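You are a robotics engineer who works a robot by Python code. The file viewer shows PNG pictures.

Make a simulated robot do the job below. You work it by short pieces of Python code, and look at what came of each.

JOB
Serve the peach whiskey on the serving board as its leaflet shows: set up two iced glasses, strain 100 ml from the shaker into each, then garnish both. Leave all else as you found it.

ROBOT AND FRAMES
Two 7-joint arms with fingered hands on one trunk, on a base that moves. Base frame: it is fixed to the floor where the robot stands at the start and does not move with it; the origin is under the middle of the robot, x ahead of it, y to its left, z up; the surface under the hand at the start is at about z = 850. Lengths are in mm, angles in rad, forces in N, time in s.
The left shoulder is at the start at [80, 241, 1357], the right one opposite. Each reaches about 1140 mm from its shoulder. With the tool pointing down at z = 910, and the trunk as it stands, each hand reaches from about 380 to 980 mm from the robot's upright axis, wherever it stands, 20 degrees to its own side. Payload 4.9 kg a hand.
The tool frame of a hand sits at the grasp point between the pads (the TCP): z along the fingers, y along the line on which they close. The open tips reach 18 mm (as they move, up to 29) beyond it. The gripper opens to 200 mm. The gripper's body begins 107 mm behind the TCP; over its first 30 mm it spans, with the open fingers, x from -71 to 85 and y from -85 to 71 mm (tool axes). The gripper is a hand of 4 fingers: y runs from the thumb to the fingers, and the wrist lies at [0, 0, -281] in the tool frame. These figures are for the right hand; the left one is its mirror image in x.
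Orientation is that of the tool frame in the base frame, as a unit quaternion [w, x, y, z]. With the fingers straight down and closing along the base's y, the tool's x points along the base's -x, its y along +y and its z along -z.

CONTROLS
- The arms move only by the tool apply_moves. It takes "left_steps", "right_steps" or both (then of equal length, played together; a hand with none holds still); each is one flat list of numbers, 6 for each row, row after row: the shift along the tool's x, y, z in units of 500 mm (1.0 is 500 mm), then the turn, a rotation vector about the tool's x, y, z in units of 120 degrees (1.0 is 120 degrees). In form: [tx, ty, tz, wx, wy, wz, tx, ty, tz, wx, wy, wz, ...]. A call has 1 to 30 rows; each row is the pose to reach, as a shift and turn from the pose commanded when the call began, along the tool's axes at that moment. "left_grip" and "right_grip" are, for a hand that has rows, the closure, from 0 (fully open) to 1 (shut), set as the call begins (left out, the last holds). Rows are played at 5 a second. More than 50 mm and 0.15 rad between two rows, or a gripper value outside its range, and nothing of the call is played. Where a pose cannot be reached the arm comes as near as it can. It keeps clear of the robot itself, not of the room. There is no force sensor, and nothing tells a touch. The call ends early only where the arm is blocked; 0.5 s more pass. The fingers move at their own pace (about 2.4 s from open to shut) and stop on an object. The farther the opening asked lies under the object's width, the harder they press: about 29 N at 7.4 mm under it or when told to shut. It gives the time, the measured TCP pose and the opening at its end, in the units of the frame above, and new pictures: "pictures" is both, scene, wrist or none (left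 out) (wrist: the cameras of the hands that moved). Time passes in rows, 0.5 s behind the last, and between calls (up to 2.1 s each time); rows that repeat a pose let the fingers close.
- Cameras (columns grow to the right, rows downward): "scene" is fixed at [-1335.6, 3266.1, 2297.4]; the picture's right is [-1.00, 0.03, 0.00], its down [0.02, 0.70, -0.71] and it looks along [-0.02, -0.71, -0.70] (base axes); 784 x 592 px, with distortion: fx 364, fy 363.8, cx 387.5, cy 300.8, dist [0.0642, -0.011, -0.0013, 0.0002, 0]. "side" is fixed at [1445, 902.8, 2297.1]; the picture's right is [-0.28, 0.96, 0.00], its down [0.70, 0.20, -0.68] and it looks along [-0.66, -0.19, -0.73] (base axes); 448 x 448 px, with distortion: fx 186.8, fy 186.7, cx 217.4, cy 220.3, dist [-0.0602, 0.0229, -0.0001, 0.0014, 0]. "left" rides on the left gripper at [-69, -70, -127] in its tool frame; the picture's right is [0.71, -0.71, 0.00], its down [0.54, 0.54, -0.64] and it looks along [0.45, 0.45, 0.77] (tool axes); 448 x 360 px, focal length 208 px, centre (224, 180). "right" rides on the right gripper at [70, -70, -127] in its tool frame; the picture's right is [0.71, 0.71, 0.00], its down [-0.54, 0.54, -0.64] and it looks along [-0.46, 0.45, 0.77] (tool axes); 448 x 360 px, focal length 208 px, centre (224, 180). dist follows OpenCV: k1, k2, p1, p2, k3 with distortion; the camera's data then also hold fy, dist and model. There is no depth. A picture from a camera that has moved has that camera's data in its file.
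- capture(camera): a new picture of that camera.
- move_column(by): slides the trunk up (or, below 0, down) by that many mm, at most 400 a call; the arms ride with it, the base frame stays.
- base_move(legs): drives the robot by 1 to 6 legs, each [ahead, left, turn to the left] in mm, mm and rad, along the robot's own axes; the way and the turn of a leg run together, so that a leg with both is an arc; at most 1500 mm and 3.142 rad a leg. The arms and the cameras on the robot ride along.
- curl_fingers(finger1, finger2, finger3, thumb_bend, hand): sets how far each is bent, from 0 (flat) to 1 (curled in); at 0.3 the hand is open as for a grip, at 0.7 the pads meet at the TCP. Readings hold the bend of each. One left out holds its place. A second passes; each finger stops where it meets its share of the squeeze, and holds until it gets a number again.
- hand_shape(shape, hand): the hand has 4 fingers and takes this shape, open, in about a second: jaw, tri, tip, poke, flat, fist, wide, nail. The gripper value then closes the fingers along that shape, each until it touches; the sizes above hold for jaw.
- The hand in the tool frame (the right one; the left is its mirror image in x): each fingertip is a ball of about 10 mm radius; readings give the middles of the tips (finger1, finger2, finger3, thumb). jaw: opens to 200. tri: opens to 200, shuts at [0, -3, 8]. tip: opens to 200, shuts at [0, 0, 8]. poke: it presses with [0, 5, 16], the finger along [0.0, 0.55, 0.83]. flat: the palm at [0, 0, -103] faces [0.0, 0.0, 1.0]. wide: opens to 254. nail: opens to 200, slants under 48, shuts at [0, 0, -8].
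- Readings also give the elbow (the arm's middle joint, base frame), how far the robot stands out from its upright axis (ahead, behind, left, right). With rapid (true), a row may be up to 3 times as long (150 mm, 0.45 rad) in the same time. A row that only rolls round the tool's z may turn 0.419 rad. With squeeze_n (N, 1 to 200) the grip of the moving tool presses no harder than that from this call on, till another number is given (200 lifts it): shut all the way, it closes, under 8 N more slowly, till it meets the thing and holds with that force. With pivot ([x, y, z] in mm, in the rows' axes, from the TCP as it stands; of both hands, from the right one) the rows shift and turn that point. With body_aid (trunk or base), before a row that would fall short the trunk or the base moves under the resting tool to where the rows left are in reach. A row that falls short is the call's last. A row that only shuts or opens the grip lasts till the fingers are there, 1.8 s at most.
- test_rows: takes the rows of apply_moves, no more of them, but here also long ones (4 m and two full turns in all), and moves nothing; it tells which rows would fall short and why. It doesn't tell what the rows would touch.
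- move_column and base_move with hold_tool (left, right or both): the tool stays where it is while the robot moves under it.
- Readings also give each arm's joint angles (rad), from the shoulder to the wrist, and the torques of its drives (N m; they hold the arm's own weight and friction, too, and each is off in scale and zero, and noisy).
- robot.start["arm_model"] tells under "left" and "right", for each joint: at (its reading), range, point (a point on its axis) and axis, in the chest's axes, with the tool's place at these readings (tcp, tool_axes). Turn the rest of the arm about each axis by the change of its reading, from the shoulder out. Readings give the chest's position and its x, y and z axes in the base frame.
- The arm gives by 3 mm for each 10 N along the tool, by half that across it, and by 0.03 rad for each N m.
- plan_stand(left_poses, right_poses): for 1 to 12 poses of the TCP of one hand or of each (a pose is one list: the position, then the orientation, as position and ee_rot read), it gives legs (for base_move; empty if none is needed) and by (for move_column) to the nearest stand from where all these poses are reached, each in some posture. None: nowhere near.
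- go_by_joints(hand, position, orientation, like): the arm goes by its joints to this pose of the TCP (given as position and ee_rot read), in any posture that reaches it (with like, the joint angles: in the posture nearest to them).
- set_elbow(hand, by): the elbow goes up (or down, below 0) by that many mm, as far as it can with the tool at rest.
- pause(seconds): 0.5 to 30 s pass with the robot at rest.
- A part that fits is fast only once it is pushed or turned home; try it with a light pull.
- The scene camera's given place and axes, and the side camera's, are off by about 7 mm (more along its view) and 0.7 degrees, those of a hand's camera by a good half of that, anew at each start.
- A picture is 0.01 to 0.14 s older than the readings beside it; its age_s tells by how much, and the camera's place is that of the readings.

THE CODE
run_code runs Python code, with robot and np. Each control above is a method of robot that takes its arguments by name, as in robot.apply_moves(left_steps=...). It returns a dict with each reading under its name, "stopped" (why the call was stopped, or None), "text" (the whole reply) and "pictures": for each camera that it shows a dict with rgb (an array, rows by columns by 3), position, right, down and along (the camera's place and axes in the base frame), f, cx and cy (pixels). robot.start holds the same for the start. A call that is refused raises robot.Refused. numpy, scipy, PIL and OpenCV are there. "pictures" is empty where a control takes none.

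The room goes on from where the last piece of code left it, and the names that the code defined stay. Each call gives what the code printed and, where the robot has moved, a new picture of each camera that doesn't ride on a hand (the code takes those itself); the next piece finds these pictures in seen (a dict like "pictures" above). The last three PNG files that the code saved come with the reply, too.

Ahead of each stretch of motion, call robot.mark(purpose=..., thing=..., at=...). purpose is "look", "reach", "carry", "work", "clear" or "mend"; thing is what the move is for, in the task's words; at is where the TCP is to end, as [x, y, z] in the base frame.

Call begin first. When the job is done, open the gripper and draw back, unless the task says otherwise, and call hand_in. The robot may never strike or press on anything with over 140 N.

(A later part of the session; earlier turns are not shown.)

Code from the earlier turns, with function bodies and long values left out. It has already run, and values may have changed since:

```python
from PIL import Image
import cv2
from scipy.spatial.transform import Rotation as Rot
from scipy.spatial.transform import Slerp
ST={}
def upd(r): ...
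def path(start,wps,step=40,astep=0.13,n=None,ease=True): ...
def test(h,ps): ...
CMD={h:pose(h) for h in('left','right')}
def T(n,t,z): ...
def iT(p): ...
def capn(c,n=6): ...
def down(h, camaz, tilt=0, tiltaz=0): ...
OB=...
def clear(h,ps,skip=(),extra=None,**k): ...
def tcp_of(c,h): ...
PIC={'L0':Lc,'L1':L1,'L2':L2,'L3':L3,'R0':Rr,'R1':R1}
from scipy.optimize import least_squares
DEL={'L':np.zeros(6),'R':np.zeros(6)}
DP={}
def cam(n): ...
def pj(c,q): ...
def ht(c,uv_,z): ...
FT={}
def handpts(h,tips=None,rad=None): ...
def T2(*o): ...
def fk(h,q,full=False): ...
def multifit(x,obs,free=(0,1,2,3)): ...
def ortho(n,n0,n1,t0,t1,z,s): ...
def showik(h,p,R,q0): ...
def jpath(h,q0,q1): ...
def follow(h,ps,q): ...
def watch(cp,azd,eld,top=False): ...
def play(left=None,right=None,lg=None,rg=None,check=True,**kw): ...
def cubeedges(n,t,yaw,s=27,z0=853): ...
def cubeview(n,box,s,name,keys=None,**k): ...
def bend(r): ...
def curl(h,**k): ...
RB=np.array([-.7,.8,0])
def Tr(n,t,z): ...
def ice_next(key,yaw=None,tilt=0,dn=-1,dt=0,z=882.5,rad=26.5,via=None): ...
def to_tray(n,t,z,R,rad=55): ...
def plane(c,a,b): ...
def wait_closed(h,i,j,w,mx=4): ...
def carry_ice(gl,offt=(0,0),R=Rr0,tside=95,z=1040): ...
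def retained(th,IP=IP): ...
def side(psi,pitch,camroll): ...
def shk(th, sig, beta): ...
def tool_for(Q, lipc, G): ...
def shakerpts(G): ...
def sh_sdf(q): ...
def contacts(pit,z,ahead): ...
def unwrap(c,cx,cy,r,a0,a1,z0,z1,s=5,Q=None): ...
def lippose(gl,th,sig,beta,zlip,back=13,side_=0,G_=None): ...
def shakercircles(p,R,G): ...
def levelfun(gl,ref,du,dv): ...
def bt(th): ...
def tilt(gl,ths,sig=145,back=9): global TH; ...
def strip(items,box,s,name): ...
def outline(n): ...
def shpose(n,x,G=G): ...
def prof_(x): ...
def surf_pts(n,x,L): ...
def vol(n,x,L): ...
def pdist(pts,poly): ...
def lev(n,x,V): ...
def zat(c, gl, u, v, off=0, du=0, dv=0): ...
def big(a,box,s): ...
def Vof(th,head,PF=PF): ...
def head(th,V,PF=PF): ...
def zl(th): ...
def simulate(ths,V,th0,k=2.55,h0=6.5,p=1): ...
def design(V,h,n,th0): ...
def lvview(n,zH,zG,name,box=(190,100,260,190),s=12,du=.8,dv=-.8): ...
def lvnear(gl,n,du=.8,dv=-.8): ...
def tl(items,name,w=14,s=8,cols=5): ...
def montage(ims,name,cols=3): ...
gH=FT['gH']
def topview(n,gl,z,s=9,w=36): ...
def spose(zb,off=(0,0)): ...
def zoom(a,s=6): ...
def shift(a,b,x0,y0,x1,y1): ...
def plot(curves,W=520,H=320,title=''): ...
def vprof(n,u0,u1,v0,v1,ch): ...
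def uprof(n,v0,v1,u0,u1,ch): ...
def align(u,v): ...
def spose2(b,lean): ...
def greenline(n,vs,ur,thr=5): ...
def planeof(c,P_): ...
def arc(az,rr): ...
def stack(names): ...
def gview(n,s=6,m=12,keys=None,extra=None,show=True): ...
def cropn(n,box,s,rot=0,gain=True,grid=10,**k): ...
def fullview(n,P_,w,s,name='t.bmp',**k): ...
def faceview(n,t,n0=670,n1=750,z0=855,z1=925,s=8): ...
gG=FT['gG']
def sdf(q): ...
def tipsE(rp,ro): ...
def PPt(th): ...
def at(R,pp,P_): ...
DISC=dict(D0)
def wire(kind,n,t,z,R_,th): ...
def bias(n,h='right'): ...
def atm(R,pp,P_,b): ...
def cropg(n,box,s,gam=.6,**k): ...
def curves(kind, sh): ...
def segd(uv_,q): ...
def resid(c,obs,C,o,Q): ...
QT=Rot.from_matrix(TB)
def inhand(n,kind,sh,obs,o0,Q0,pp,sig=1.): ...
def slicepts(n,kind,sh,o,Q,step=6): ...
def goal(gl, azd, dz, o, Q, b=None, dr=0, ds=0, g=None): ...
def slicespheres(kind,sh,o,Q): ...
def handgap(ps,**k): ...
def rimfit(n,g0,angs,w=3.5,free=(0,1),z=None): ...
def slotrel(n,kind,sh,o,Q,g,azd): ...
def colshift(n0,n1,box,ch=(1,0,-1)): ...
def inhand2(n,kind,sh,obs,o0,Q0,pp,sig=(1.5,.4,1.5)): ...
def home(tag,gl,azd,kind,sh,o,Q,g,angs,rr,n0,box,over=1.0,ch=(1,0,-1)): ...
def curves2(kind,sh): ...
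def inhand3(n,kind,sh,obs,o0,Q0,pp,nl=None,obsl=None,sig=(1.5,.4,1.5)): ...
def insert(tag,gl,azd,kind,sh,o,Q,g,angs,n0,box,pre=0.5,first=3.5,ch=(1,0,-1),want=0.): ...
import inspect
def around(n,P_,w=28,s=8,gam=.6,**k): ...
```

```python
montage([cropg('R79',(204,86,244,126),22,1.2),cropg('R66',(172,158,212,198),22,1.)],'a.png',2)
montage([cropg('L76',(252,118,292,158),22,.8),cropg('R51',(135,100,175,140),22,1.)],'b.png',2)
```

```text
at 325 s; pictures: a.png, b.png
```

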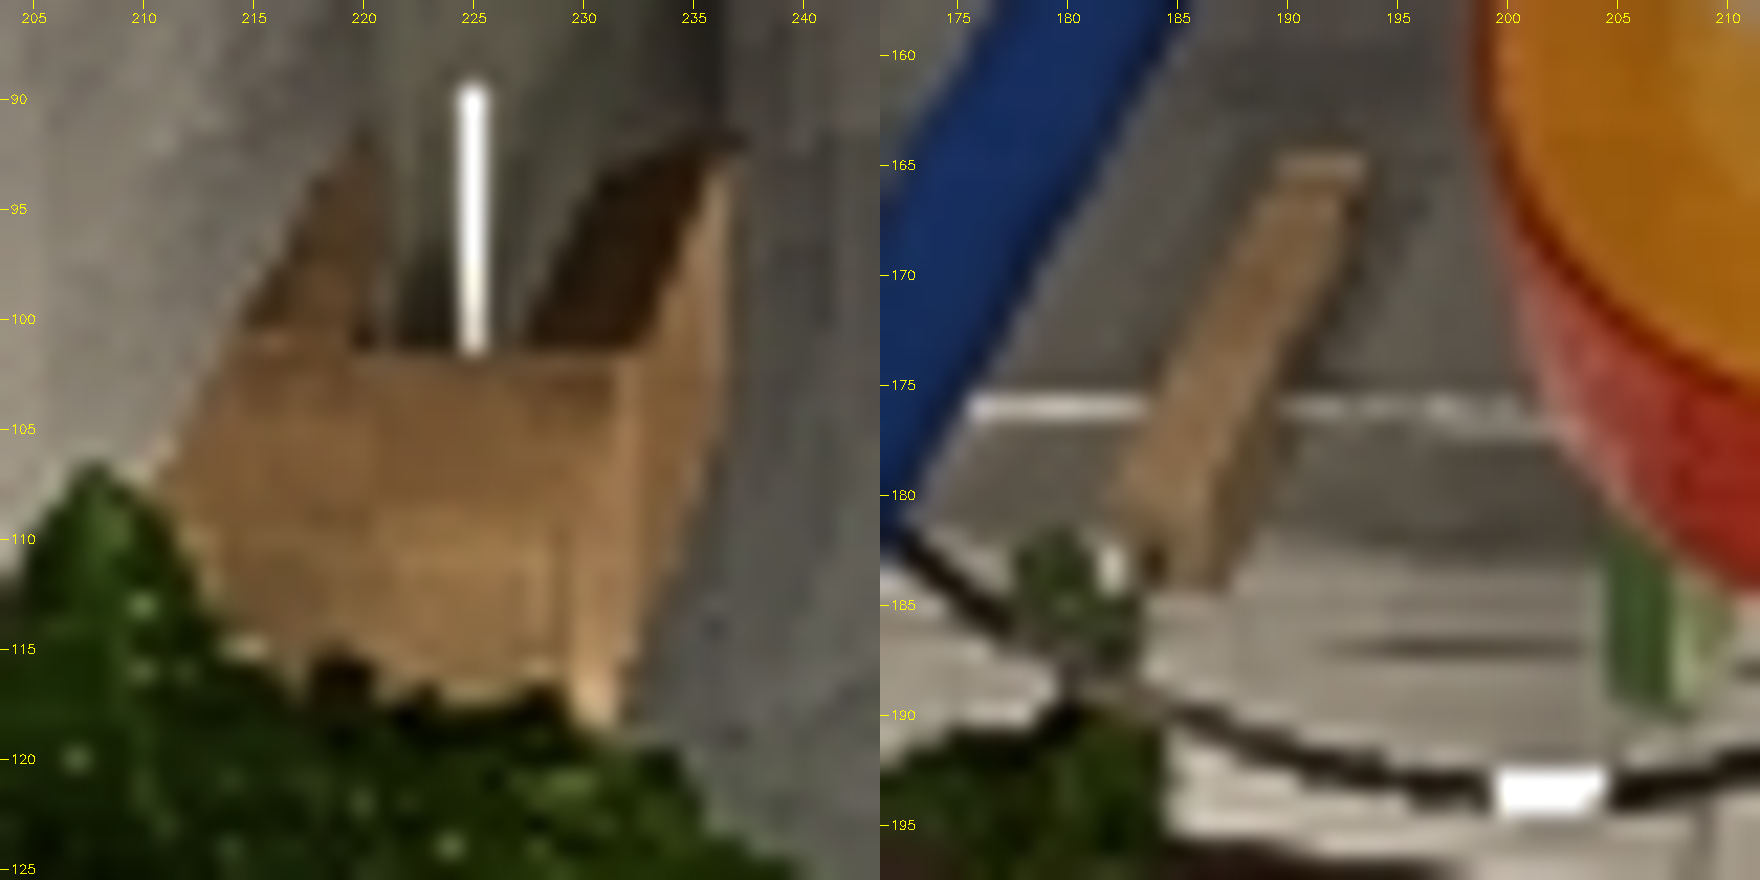

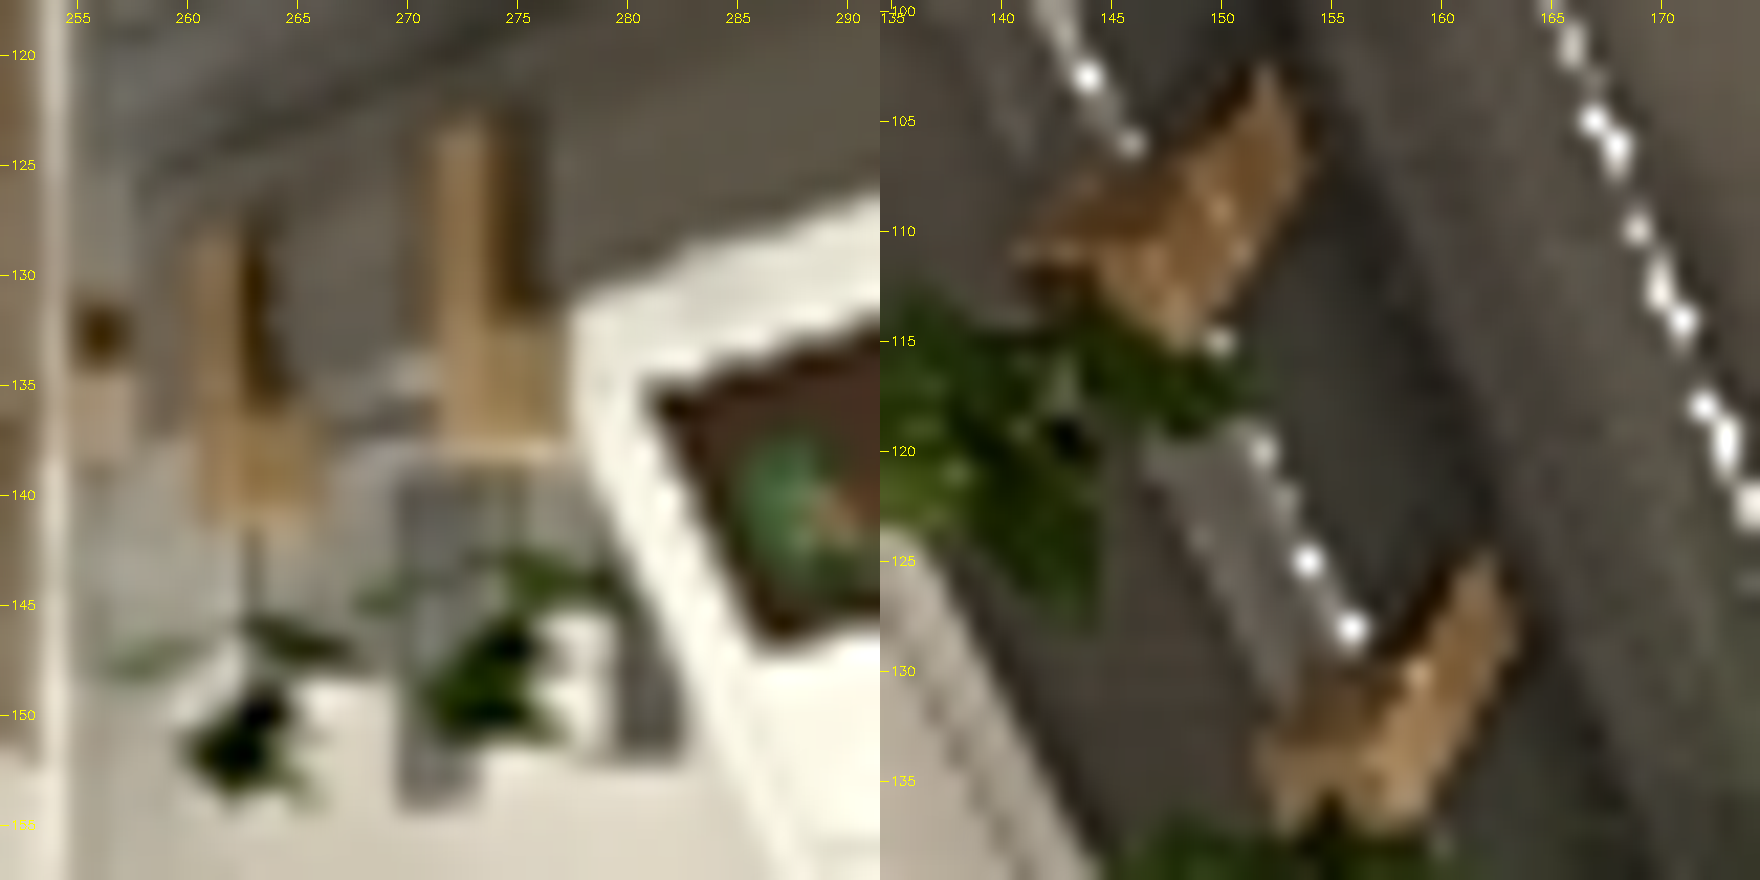

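```python
def mcurves(sh,N=25):
    # clip frame: origin at the slot's top centre, x across the slot, y along it, z up; sh=(a,b,h,w,d)
    a,b,h,w,d=sh;C={};s=np.linspace(0,1,N)[:,None]
    def L(k,p,q):C[k]=np.array(p,float)*(1-s)+np.array(q,float)*s
    for sy,ny in((-1,'m'),(1,'p')):
        y=sy*b
        L('top'+ny,(-a,y,h),(a,y,h));L('sl'+ny,(-w,y,0),(w,y,0))
        for sx,nx in((-1,'M'),(1,'P')):
            L('o'+nx+ny,(sx*a,y,-d),(sx*a,y,h));L('i'+nx+ny,(sx*w,y,-d),(sx*w,y,0));L('b'+nx+ny,(sx*w,y,-d),(sx*a,y,-d))
    for sx,nx in((-1,'M'),(1,'P')):
        L('top'+nx,(sx*a,-b,h),(sx*a,b,h));L('bo'+nx,(sx*a,-b,-d),(sx*a,b,-d))
    return C
obsM={'R79':{'slm':[(222,101.5),(226,101.5)],'iMm':[(227.7,100.5),(229.2,97),(230.7,94)],'oMm':[(235.2,94),(234,98),(232.7,101),(231,106)],'oPm':[(218,93.5),(215.7,98),(213.5,102),(211.3,106.5)],
 'oMp':[(236.4,104),(234.8,109),(233.2,114),(231.8,118)],'topm':[(216,108.8),(224,108.8)],'topM':[(229.3,111),(229.3,115)],'bMm':[(233,92.3)]},
 'R66':{'oMm':[(188,168),(186,172),(183,178)],'oMp':[(192.2,168),(190.2,172),(187.2,178.5)],'topp':[(187,182.5)],'topP':[(185.5,184.3)],'boM':[(191.5,164.6)]},
 'L76':{'topp':[(275.5-.8,138.2+.8)],'slp':[(275.5-.8,132.2+.8)],'boM':[(272.5-.8,122.8+.8)]}}
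def fM(x):
    C=mcurves(x[3:8]);r=[]
    for k,(n,ob) in enumerate(obsM.items()):
        off=np.zeros(3) if k==0 else x[8+3*(k-1):11+3*(k-1)]
        r+=list(resid(cam(n),ob,C,T(*(x[:3]+off)),QT)/(.3 if n[0]=='R' else .4))
    return np.r_[r,x[8:]/1.2,(x[2]-887.5)/.7]
s=least_squares(fM,np.r_[709.7,410.5,887.5,7,5,15,2.6,22,np.zeros(6)]);print(np.round(s.x,1),np.round(s.fun,1))
xM=s.x
def mpts(sh,o,Q,step=4): return iT(o+Q.apply(np.vstack([v[::step] for v in mcurves(sh).values()])))
def pxs(n,P_,off=(0,0)): return pj(cam(n),P_)+np.array(off)
P1=mpts(xM[3:8],T(*xM[:3]),QT,2)
montage([cropg('R79',(204,86,244,126),22,1.2,px=pxs('R79',P1)),cropg('R66',(172,158,212,198),22,1.,px=pxs('R66',P1+xM[8:11]))],'a.png',2)
P2=P1-[0,50,0]
montage([cropg('L76',(252,118,292,158),22,.8,px=pxs('L76',np.vstack([P1,P2])[::3]+xM[11:14],(.8,-.8))),cropg('R51',(135,100,175,140),22,1.,px=pxs('R51',np.vstack([P1,P2])[::3]))],'b.png',2)
```

```text
[710.1 411.  888.1   6.6   4.6  14.4   2.6  23.1  -1.2  -0.1  -0.7  -0.2
  -0.9   2.9] [-0.5  0.3 -0.3  0.2  0.1  2.5  1.   1.2 -0.1  1.9  0.5 -0.3 -2.  -0.
 -0.8 -1.7 -2.   0.2  2.   0.3  0.1  2.7 -0.8 -1.2 -1.7  0.9  0.9 -0.
  2.   0.7 -2.8  1.4  0.9 -0.3 -1.  -0.1 -0.6 -0.1 -0.7  2.4  0.9]
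at 325 s; pictures: a.png, b.png
```

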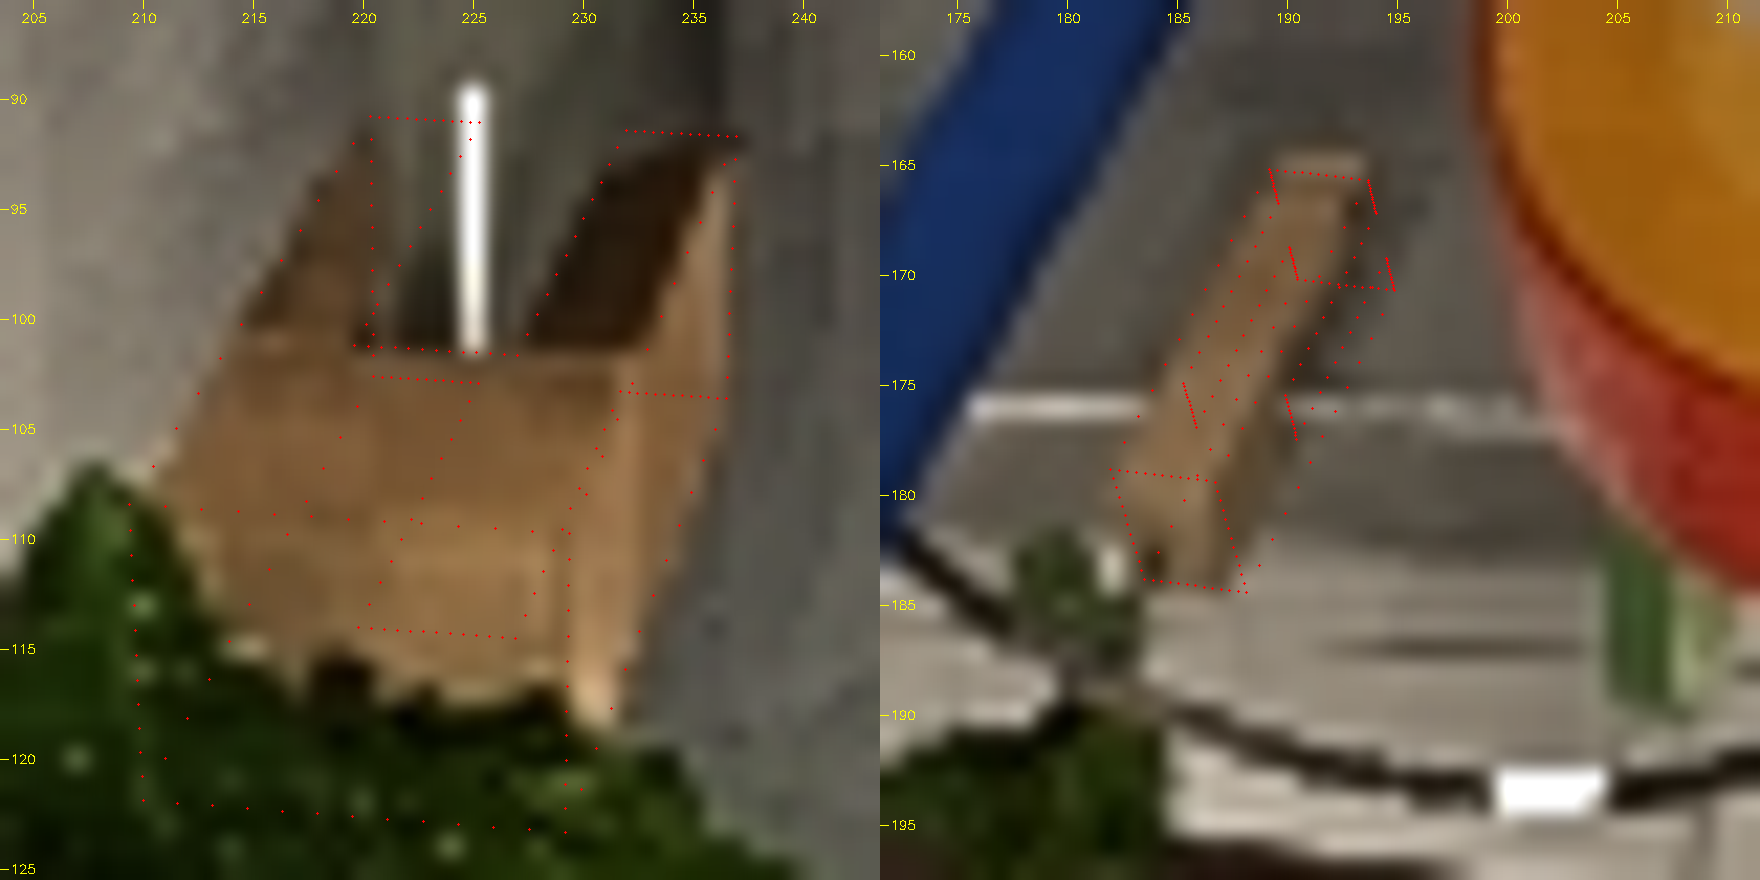

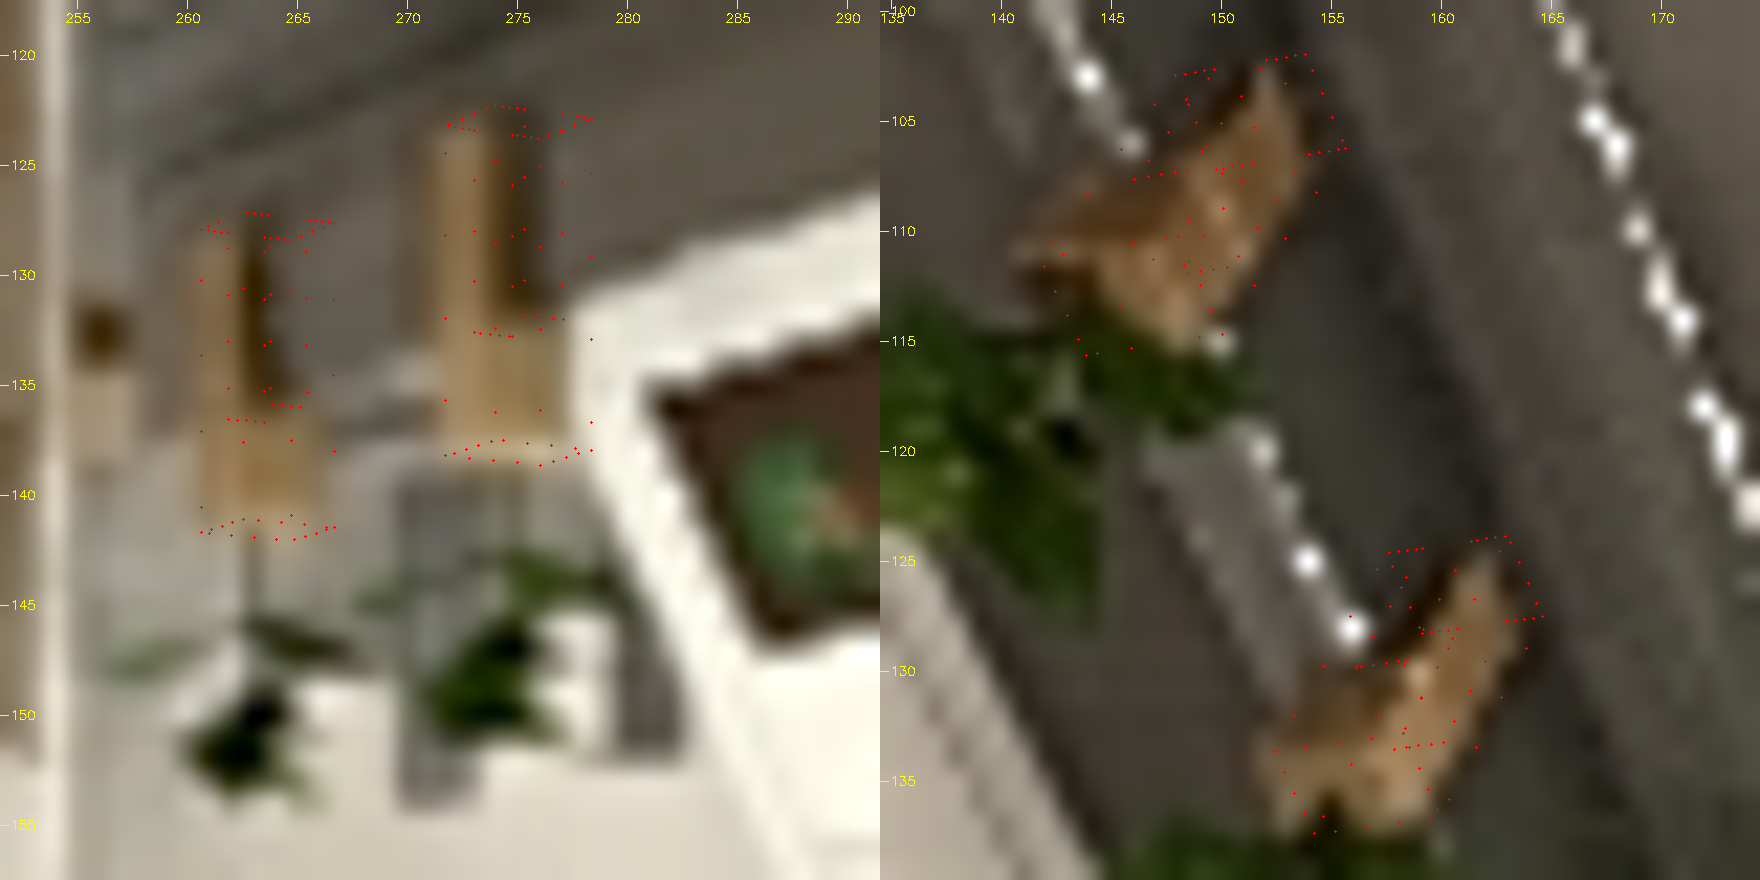

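```python
montage([cropg('R79',(155,0,275,170),6,.8),cropg('R80',(195,0,275,120),8,.8),cropg('R73',(155,0,275,100),6,.8)],'a.png',3)
montage([cropg('R66',(135,160,200,210),12,.8),cropg('R72',(220,195,285,245),12,.8)],'b.png',2)
```

```text
at 325 s; pictures: b.png
```

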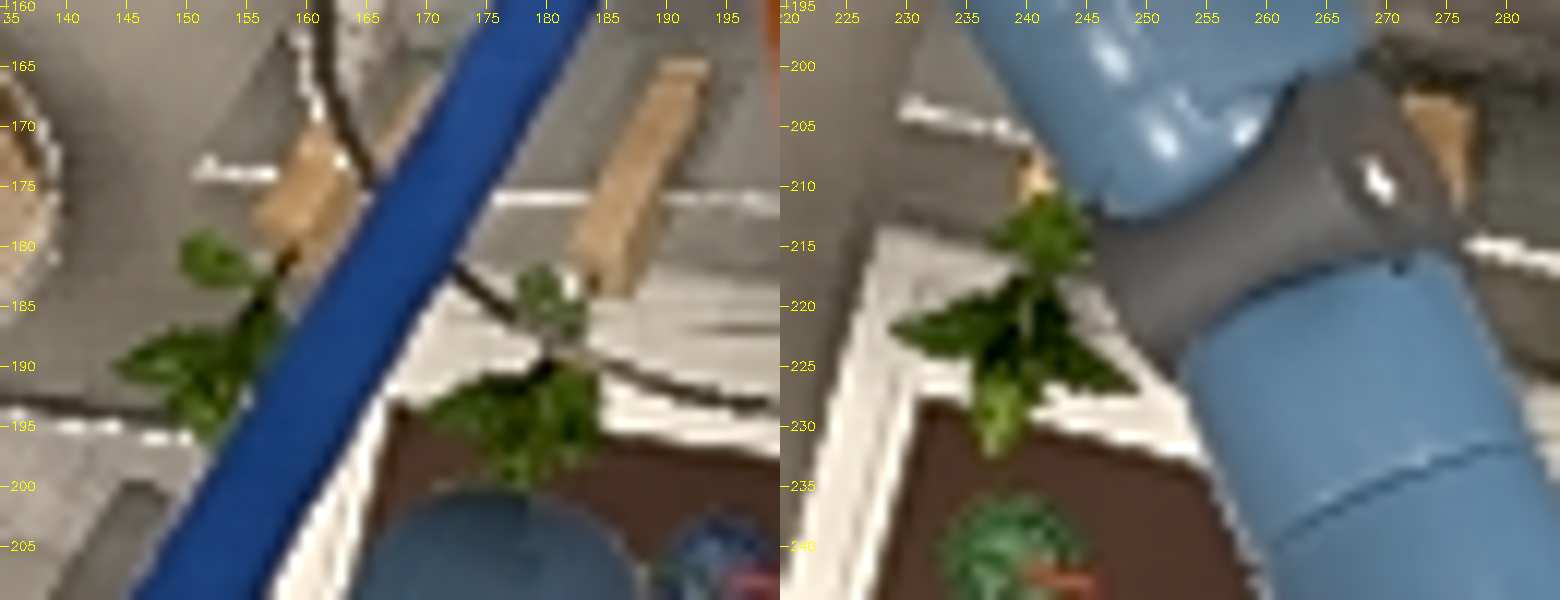

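```python
print('M2 +t',T2(('R80',233.7,42.3),('R79',206,68),('R72',249.5,226.8)))
print('M2 -t',T2(('R66',144.2,190.3),('R72',228.5,222)))
print('M2 -n',T2(('R80',261.8,15.3),('R79',261,21),('R72',241.5,210.8),('R66',150,179.3)))
print('M1 -t',T2(('R80',233.5,67.3),('R79',207.7,106.5),('R66',169.8,194)))
print('M1 -n',T2(('R80',258,86.5),('R79',251,133),('R66',178.8,181.5)))
montage([cropg('R79',(155,0,275,170),6,.8),cropg('R80',(195,0,275,120),8,.8)],'d.png',2)
```

```text
M2 +t (array([709.9, 376.8, 933.5]), [[0.3, -0.2], [-0.8, 1.0], [-0.1, -0.1]])
M2 -t (array([710.5, 343.9, 933.7]), [[0.0, 0.2], [0.0, -0.2]])
M2 -n (array([688.9, 360.1, 925.5]), [[2.7, -1.2], [-3.0, -0.4], [0.1, -0.2], [0.5, 0.5]])
M1 -t (array([709.9, 394. , 933.4]), [[-0.2, -0.3], [-0.5, 1.1], [-0.1, -0.2]])
M1 -n (array([688.3, 411.6, 921.5]), [[0.3, 0.3], [-0.7, -0.3], [-0.1, -0.0]])
at 325 s; pictures: d.png
```

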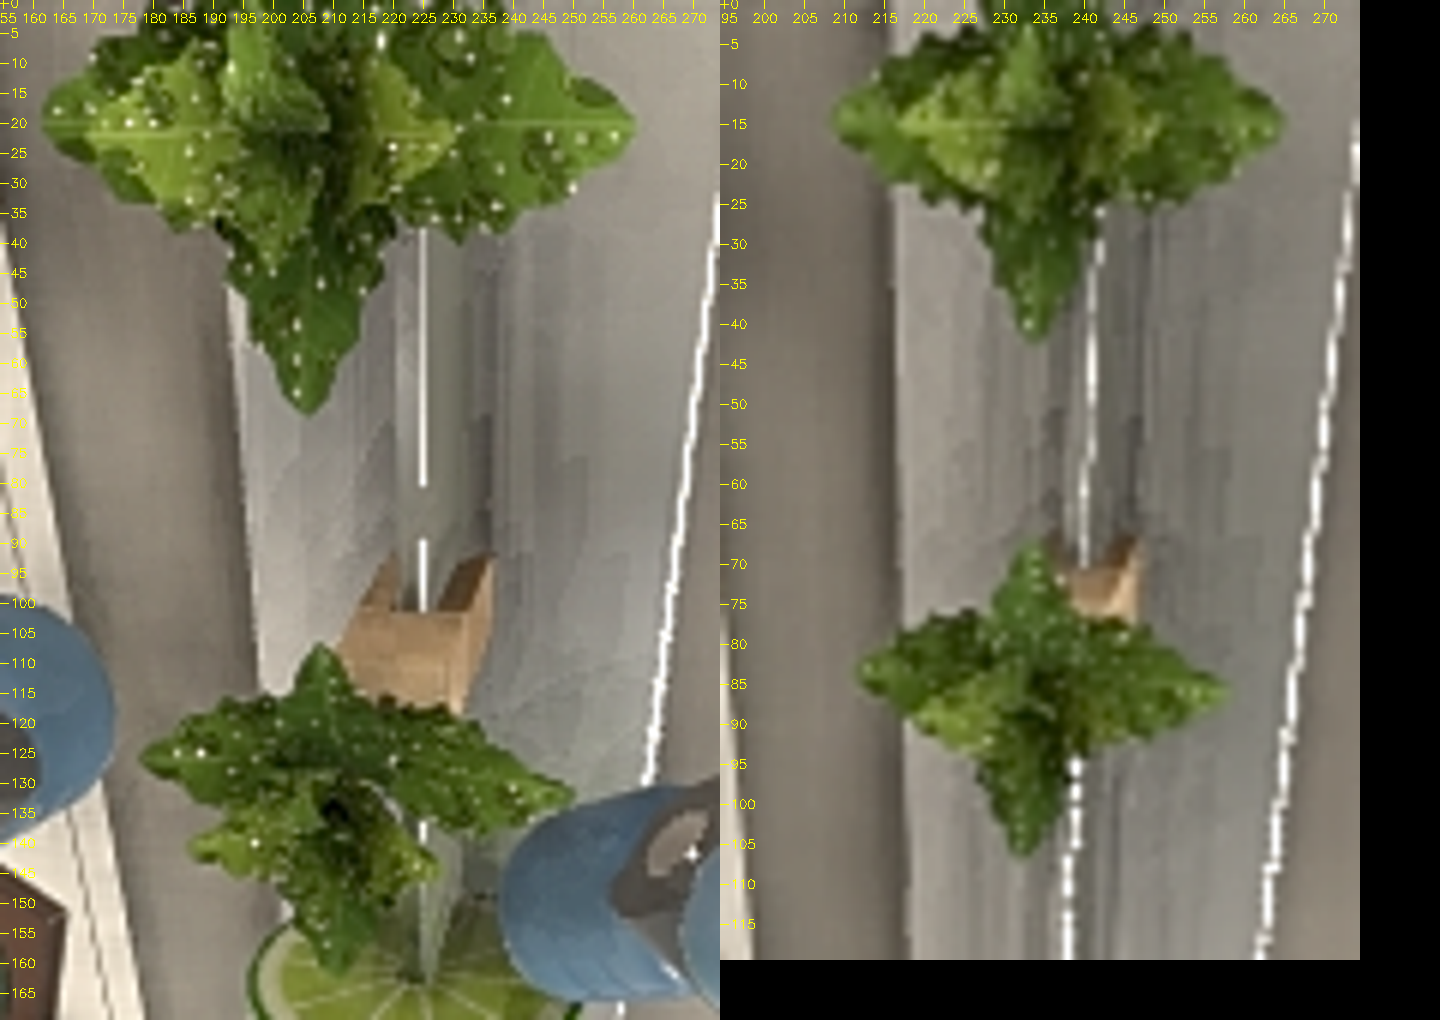

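```python
r=upd(robot.capture(camera='right'))
print({k:r[k] for k in r if k.startswith('right_')})
def ballpx(n,P_tool,rad):
    c=cam(n);p,R=tcp_of(PIC[n],'right');C=p+R.apply(P_tool);d=C-c['position'];L_=np.linalg.norm(d);d/=L_
    e1=np.cross(d,[0,0,1.]);e1/=np.linalg.norm(e1);e2=np.cross(d,e1);a=np.radians(np.arange(0,360,8.))
    return pj(c,iT(C+rad*(np.outer(np.cos(a),e1)+np.outer(np.sin(a),e2))))
tips=[[28,0,9.7],[0,28,9.7],[-64.6,-.5,8.2],[.5,-64.9,7.8]]
px=np.vstack([ballpx('R85',t_,10) for t_ in tips])
cropg('R85',(110,85,300,250),7,.8,px=px).save('a.png')
```

```text
{}
at 325 s; pictures: a.png
```

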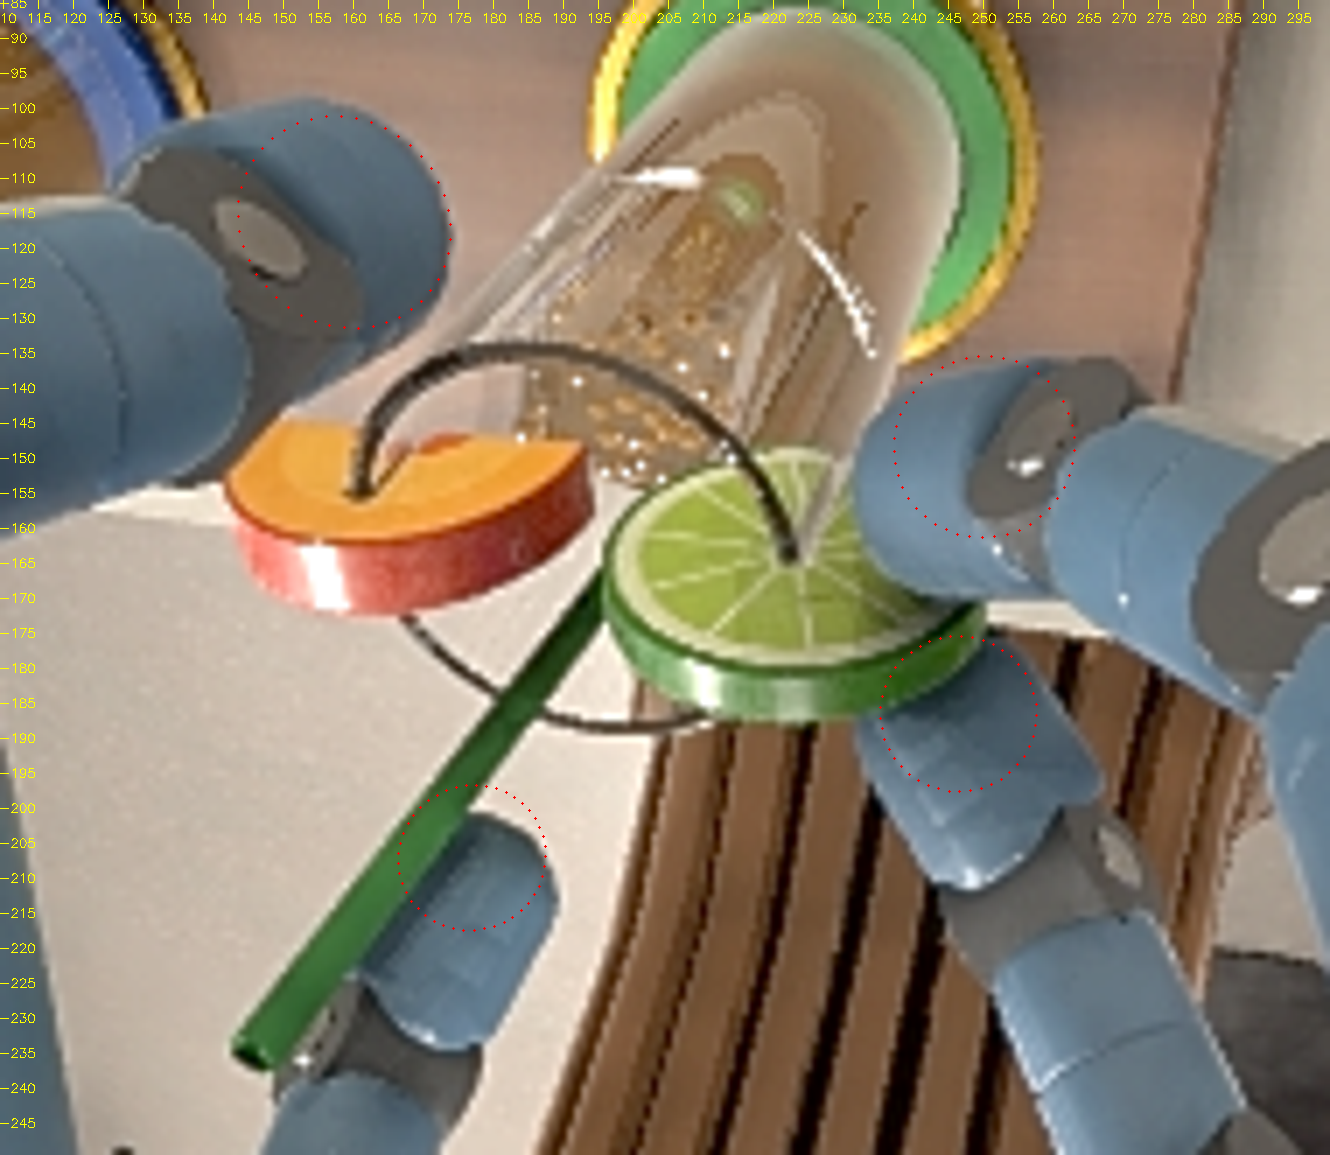

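```python
OB.pop('M1',None);OB.pop('M2',None)
shM=np.array([6.6,4.6,14.4,2.6,23.1])
def leafloc():
    P_=[]
    for s in(-1,1):
        for x,w,z in((4,4,29),(8,7,30),(11,7.5,31),(15,5.5,32.5),(19,3,33.5),(22,0,34)):
            for y in(-w,0,w):P_.append([s*x,y,z])
        for x,w,z in((4,4,39),(8,6,41),(12,4,43),(17,0,45.5)):
            for y in(-w,0,w):P_.append([y,s*x,z])
        P_+=[[s*12,0,55],[0,s*8,60],[s*7,4,52],[s*7,-4,52]]
    P_+=[[0,0,z] for z in(20,30,40,50,60)]
    return np.array(P_,float)
LEAF=leafloc();MS={'M1':np.array([710.1,411.,888.]),'M2':np.array([710.1,360.5,888.])}
def tipsN(rp,ro): return [[rp,0,9.5],[0,ro,9],[-ro,0,9],[0,-rp,9.5]]
def leafgap(ps,**k):
    H=handpts('right',**k);o={}
    for nm,c_ in MS.items():
        d=[(np.linalg.norm(iT(p+R.apply(H[:,:3]))[:,None]-(LEAF+c_)[None],axis=2)-H[:,3,None]).min() for p,R in ps];o[nm]=(round(float(min(d)),1),int(np.argmin(d)))
    return o
Rm=down('right',0,0,0);rM=17.;ppM=np.array([rM/2,-rM/2,9.5])
print(np.round(iT(Rm.apply(np.eye(3))),2))
bz=bias('R85');print('bias',np.round(iT(bz),1))
a=CMD['right'];hov=atm(Rm,ppM,(714,411,975),T(0,0,0))
S=Slerp([0,1],Rot.concatenate([a[1],Rm]))
ps=[(a[0]+T(0,-.5,3),a[1]),(a[0]+T(0,-1.5,12),a[1])]
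ps+=path(ps[-1],[(a[0]+T(0,-6,45),a[1]),(a[0]+T(14,-16,82),S(.1)),(T(635,300,1110),S(.5)),(T(692,385,1065),S(.9)),hov],step=36)
print(len(ps),test('right',ps));print(clear('right',ps,rad=64.5),leafgap(ps,rad=64.5),handgap(ps,rad=64.5))
q=follow('right',ps,ST['right_joint angles'])
dn=[atm(Rm,ppM,(714-4*min(1,max(0,(935-z)/30)),411,z),T(0,0,0)) for z in np.linspace(975,898.5,16)]
print(clear('right',dn,rad=64.5),leafgap(dn,rad=64.5))
for r_ in(64.5,55,45,35,26,17):print(r_,clear('right',dn[-1:],tips=tipsN(r_,64.5)),leafgap(dn[-1:],tips=tipsN(r_,64.5)))
q=follow('right',dn,q)
for g_ in(gH,gG):
    pg=[atm(Rm,ppM,(g_[0]+28.1,g_[1],z),T(0,0,0)) for z in np.linspace(1100,1027.8,10)]
    for r_ in(17,30,64.5):print(r_,clear('right',pg,tips=tipsN(r_,64.5)))
    follow('right',pg,q);print(handgap(pg,rad=64.5))
```

```text
[[ 0.7 -0.7  0. ]
 [-0.7 -0.7  0. ]
 [ 0.   0.  -1. ]]
bias [ 0.9 -2.5  2.6]
13 every row is in reach
right fingertips at the last pose, as now bent (base frame): [[819.0, -14.0, 975.0], [793.0, 1.0, 975.0], [797.0, 68.0, 977.0], [877.0, 23.0, 977.0]]
{'glassG': (13, 0), 'strawG': (3, 1), 'PG': (29, 0), 'LG': (34, 0), 'neck': (51, 7), 'glassH': (41, 12), 'leaflet': (57, 12)} {'M1': (50.3, 12), 'M2': (32.4, 12)} 196.5805470756266
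[0.21, 1.55, -1.75, 1.43, 1.58, -1.39, -2.7] err 0.000 elbow [ 526.   43. 1341.] wrist [ 702.  411. 1265.]
{'glassH': (35, 14), 'glassG': (42, 15), 'leaflet': (23, 15), 'PG': (57, 14), 'plate': (25, 15), 'board': (28, 15), 'rack': (36, 15), 'LH': (59, 12), 'table': (40, 15)} {'M1': (35.0, 12), 'M2': (4.3, 11)}
64.5 {'glassH': (35, 0), 'glassG': (42, 0), 'table': (38, 0), 'board': (27, 0), 'rack': (35, 0), 'leaflet': (22, 0), 'plate': (24, 0), 'PG': (57, 0)} {'M1': (38.8, 0), 'M2': (8.6, 0)}
55 {'glassH': (35, 0), 'glassG': (42, 0), 'table': (38, 0), 'board': (27, 0), 'rack': (34, 0), 'leaflet': (26, 0), 'plate': (18, 0), 'PG': (57, 0)} {'M1': (30.7, 0), 'M2': (3.6, 0)}
45 {'glassH': (35, 0), 'glassG': (42, 0), 'table': (38, 0), 'board': (27, 0), 'rack': (34, 0), 'leaflet': (31, 0), 'plate': (12, 0), 'PG': (57, 0)} {'M1': (23.0, 0), 'M2': (-0.7, 0)}
35 {'glassH': (35, 0), 'glassG': (42, 0), 'table': (38, 0), 'board': (27, 0), 'rack': (34, 0), 'leaflet': (36, 0), 'plate': (6, 0), 'PG': (57, 0)} {'M1': (15.2, 0), 'M2': (-1.1, 0)}
26 {'glassH': (35, 0), 'glassG': (42, 0), 'table': (38, 0), 'board': (27, 0), 'rack': (34, 0), 'leaflet': (36, 0), 'plate': (2, 0), 'PG': (57, 0)} {'M1': (9.4, 0), 'M2': (1.0, 0)}
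17 {'glassH': (35, 0), 'glassG': (42, 0), 'table': (38, 0), 'board': (27, 0), 'rack': (34, 0), 'leaflet': (36, 0), 'plate': (1, 0), 'PG': (57, 0)} {'M1': (3.3, 0), 'M2': (3.1, 0)}
[0.19, 1.47, -1.82, 1.39, 1.51, -1.31, -2.71] err 0.000 elbow [ 523.   51. 1299.] wrist [ 698.  411. 1189.]
17 {'strawH': (32, 2), 'LH': (15, 9), 'PH': (13, 9), 'glassH': (1, 9)}
30 {'strawH': (32, 2), 'LH': (16, 8), 'PH': (14, 9), 'glassH': (7, 9)}
64.5 {'strawH': (32, 2), 'LH': (16, 8), 'PH': (14, 9), 'glassH': (17, 9)}
[0.11, 1.63, -1.71, 1.66, 1.62, -1.42, -2.38] err 0.000 elbow [ 528.   87. 1377.] wrist [ 581.  494. 1318.]
93.00355501096709
17 {'strawG': (16, 2), 'LG': (15, 9), 'PG': (13, 9), 'glassG': (1, 9)}
30 {'strawG': (16, 2), 'LG': (16, 8), 'PG': (14, 9), 'glassG': (7, 9)}
64.5 {'strawG': (16, 2), 'LG': (16, 8), 'PG': (14, 9), 'glassG': (17, 9)}
[0.51, 1.65, -1.71, 1.96, 1.59, -1.41, -2.48] err 0.000 elbow [ 490.  -86. 1383.] wrist [ 581.  313. 1318.]
239.0379751977595
at 325 s; pictures: scene, side
```

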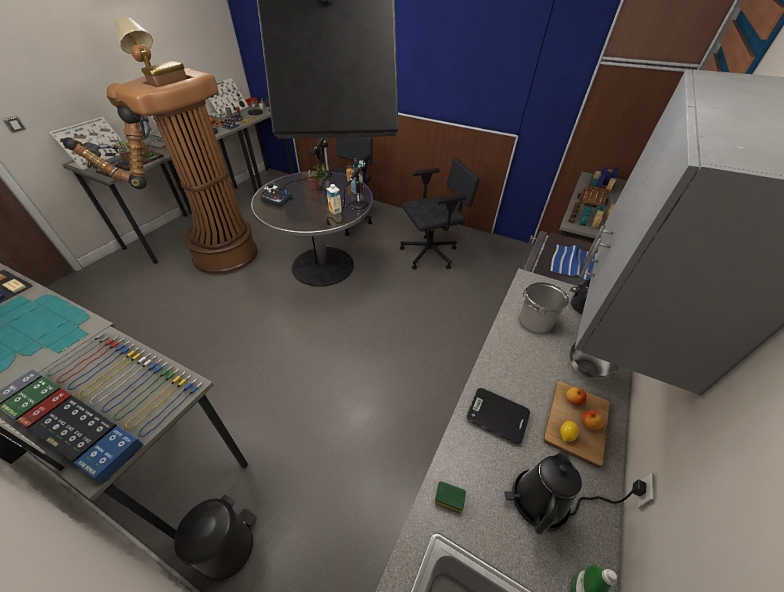

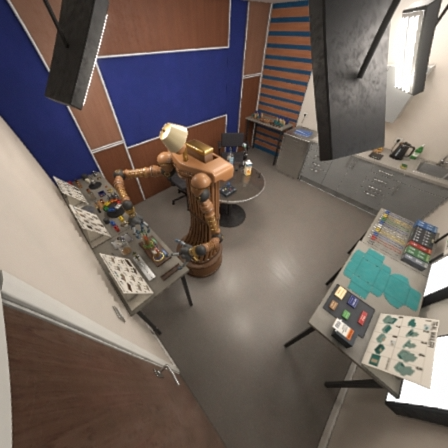

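```python
for n in ['R79','R81','R82a','R82b','R83','R84','R85']:
    p,R=tcp_of(PIC[n],'right');print(n,np.round(iT(p),1),np.round(R.as_quat(),3))
print(np.round(iT(ST['right_position']),1),np.round(iT(CMD['right'][0]),1),CMD['right'][1].as_quat().round(3))
print(r['text'][:600])
```

```text
R79 [706.5 460.5 903.1] [-0.1  1.  -0.1  0.1]
R81 [ 564.8  278.6 1061.3] [ 0.8 -0.6 -0.  -0.1]
R82a [ 566.1  278.3 1059.9] [ 0.8 -0.6 -0.  -0.1]
R82b [ 567.3  278.  1050.9] [ 0.8 -0.6 -0.  -0.1]
R83 [ 565.4  278.7 1033.9] [ 0.8 -0.6 -0.  -0.1]
R84 [ 566.1  278.9 1028. ] [ 0.8 -0.6 -0.  -0.1]
R85 [ 566.1  278.9 1028. ] [ 0.8 -0.6 -0.  -0.1]
[ 566.4  277.5 1030.4] [ 567.   276.4 1030.6] [-0.8  0.6  0.   0.1]
taken
at 325 s; pictures: none, as the robot has not moved
```

```python
robot.mark(purpose='reach',thing='mint sprig for the host glass',at=np.round(atm(Rm,ppM,(710,411,898.5),T(0,0,0))[0]).tolist())
r=play(right=ps,rg=0.455,squeeze_n=8)
print(r['right_shape'],r['right_fingertips'])
PIC['R86']=capn('right',8);PIC['L77']=capn('left',6)
print(np.round(iT(bias('R86')),1),np.round(iT(CMD['right'][0]-r['right_position']),1))
PM=np.vstack([mpts(shM,T(*MS[k]),QT,4) for k in MS]);PL=np.vstack([LEAF+MS[k] for k in MS])
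Image.fromarray(PIC['R86']['rgb']).resize((896,720),Image.BICUBIC).save('a.png')
u,v=pj(cam('R86'),np.array([[710,385,900.]]))[0];u=int(u);v=int(v)
montage([cropg('R86',(u-55,v-35,u+55,v+45),8,.8),cropg('R86',(u-55,v-35,u+55,v+45),8,.8,px=pxs('R86',np.vstack([PM,PL])))],'b.png',2)
```

```text
right t 328.5 pos [815.8   7.5 983.6] err [ 2.4  2.6 -0.9] rot err 0.003 open 108.4 q [0.199, 1.555, -1.751, 1.435, 1.578, -1.391, -2.684] elbow [476.1, -228.1, 1339.9]
jaw [[64.0, 0.3, 8.2], [0.9, 63.6, 8.3], [-64.6, -0.5, 8.2], [0.0, -64.6, 7.5]]
[ 0.9 -2.9  1.8] [-0.8 -3.4  0.9]
at 328 s; pictures: scene, side, a.png, b.png
```

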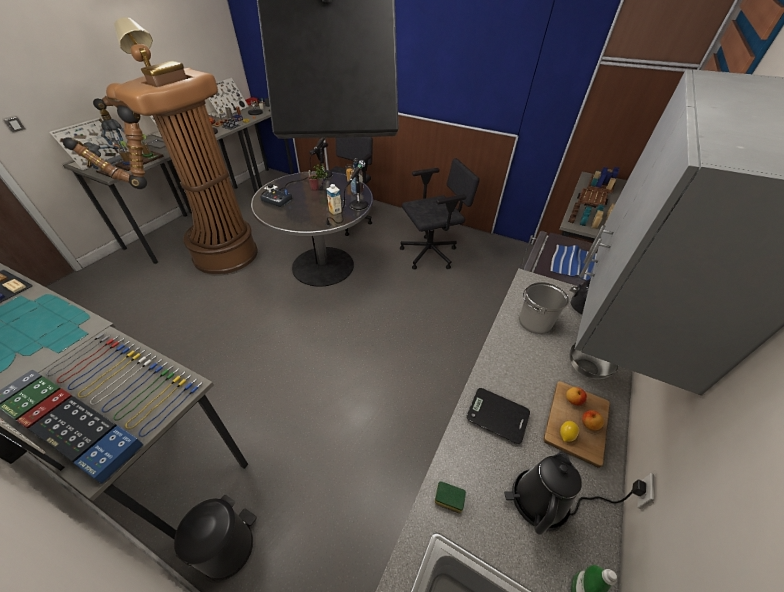

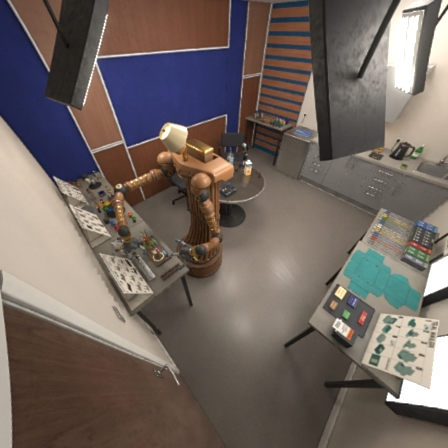

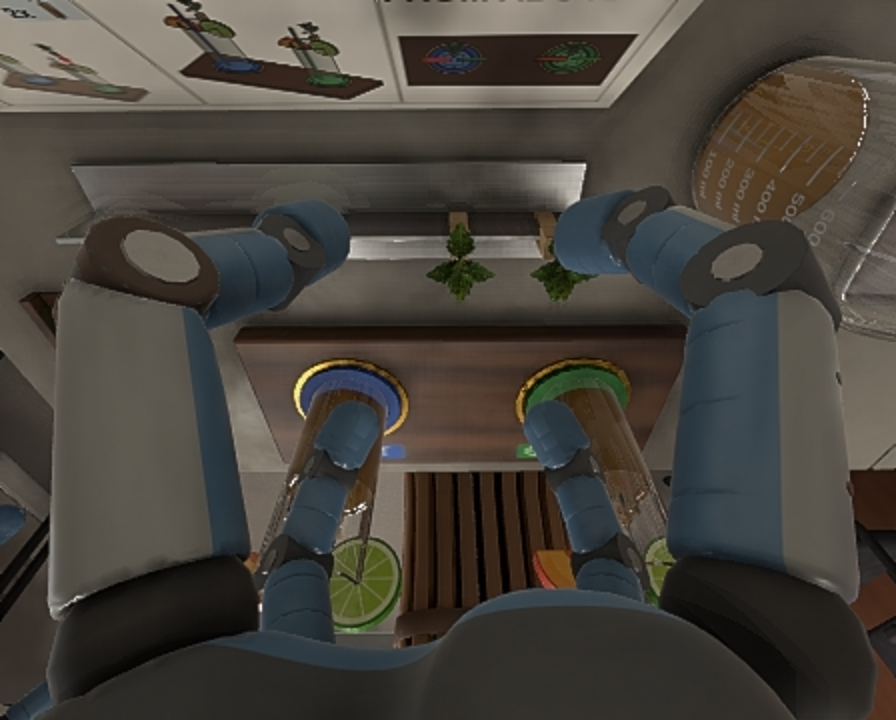

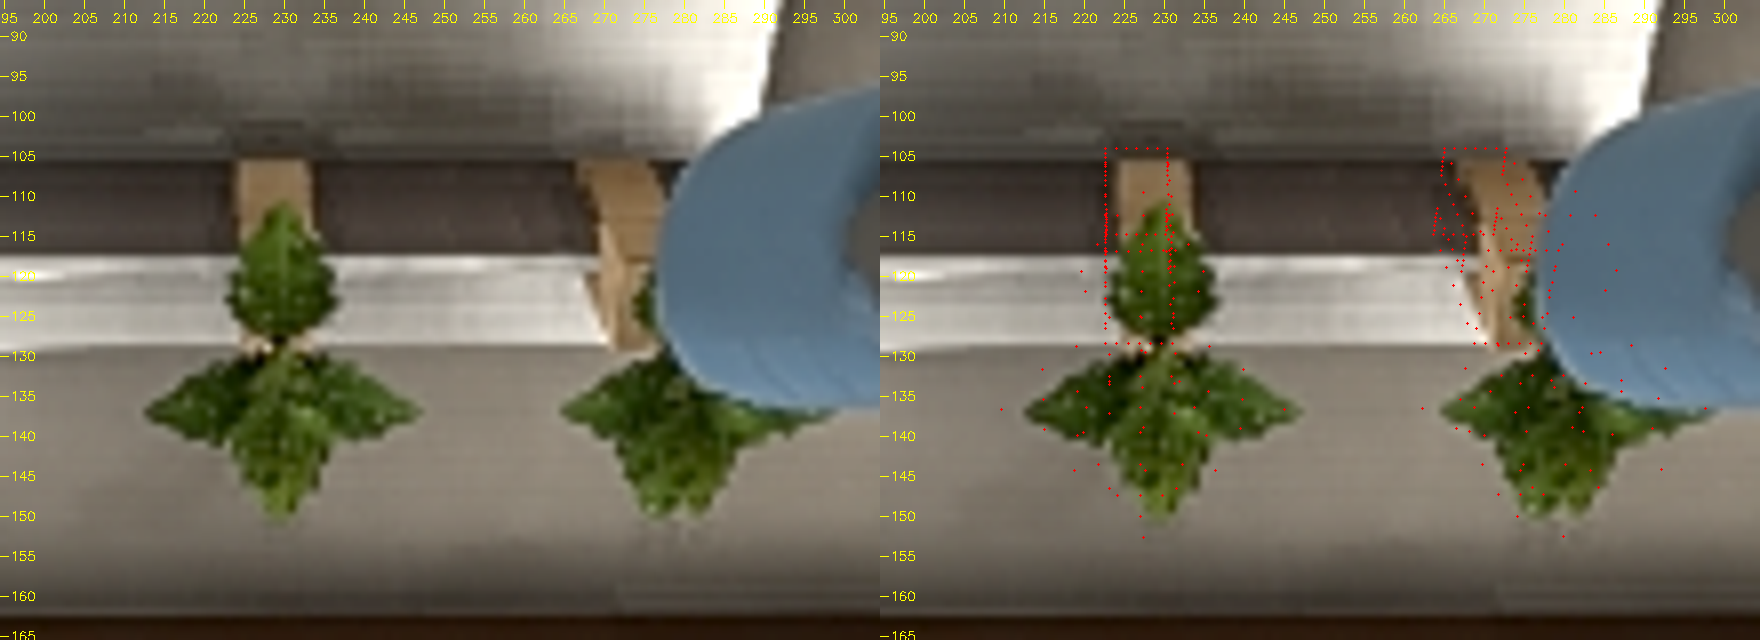

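```python
tips=ST['right_fingertips']
px=np.vstack([ballpx('R86',t_,10) for t_ in tips])
for t_ in tips:
    b=ballpx('R86',t_,10);print(t_,b.min(0).round(1),b.max(0).round(1))
cropg('R86',(135,85,325,250),7,.8,px=px).save('a.png')
c=cam('R86');print(np.round(iT(tcp_of(PIC['R86'],'right')[0]),1),np.round(iT(c['position']),1))
print('leg bottom',ht(c,[(228.7,105.4)],865.).round(1),'leaf tips',ht(c,[(212.3,137),(247.3,137)],933.5).round(1),ht(c,[(229.5,110.5)],922).round(1),ht(c,[(264.3,137)],933.5).round(1))
print('plate top',ht(c,[(250,117.2)],887.5).round(1),'rack edges',ht(c,[(250,128.5),(250,81)],854).round(1))
print(DEL,DP.keys())
```

```text
[64.0, 0.3, 8.2] [275.3 103.1] [305.4 133. ]
[0.9, 63.6, 8.3] [260.8 196.1] [281.9 216.8]
[-64.6, -0.5, 8.2] [166.4 196.7] [187.5 217.4]
[0.0, -64.6, 7.5] [143.4 102.1] [173.7 132.3]
[701.1 413.9 982.7] [ 805.9  414.7 1113.7]
leg bottom [[715.2 408.5 865. ]] leaf tips [[709.8 425.5 933.5]
 [709.7 391.9 933.5]] [[731.2 409.1 922. ]] [[709.7 375.5 933.5]]
plate top [[710.  384.8 887.5]] rack edges [[680.  379.1 854. ]
 [739.6 383.8 854. ]]
{'L': array([ 1.4, -0.3, -3.2,  6.2, -0.1,  1.9]), 'R': array([-0.7, -2.6, -6.6,  5.5,  0.6, -1. ])} dict_keys(['L0', 'L1', 'L2', 'L3', 'R0', 'R1', 'L4', 'L11', 'L12', 'L13', 'L8', 'L9', 'R2', 'L16', 'R4', 'R5'])
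at 328 s; pictures: a.png
```

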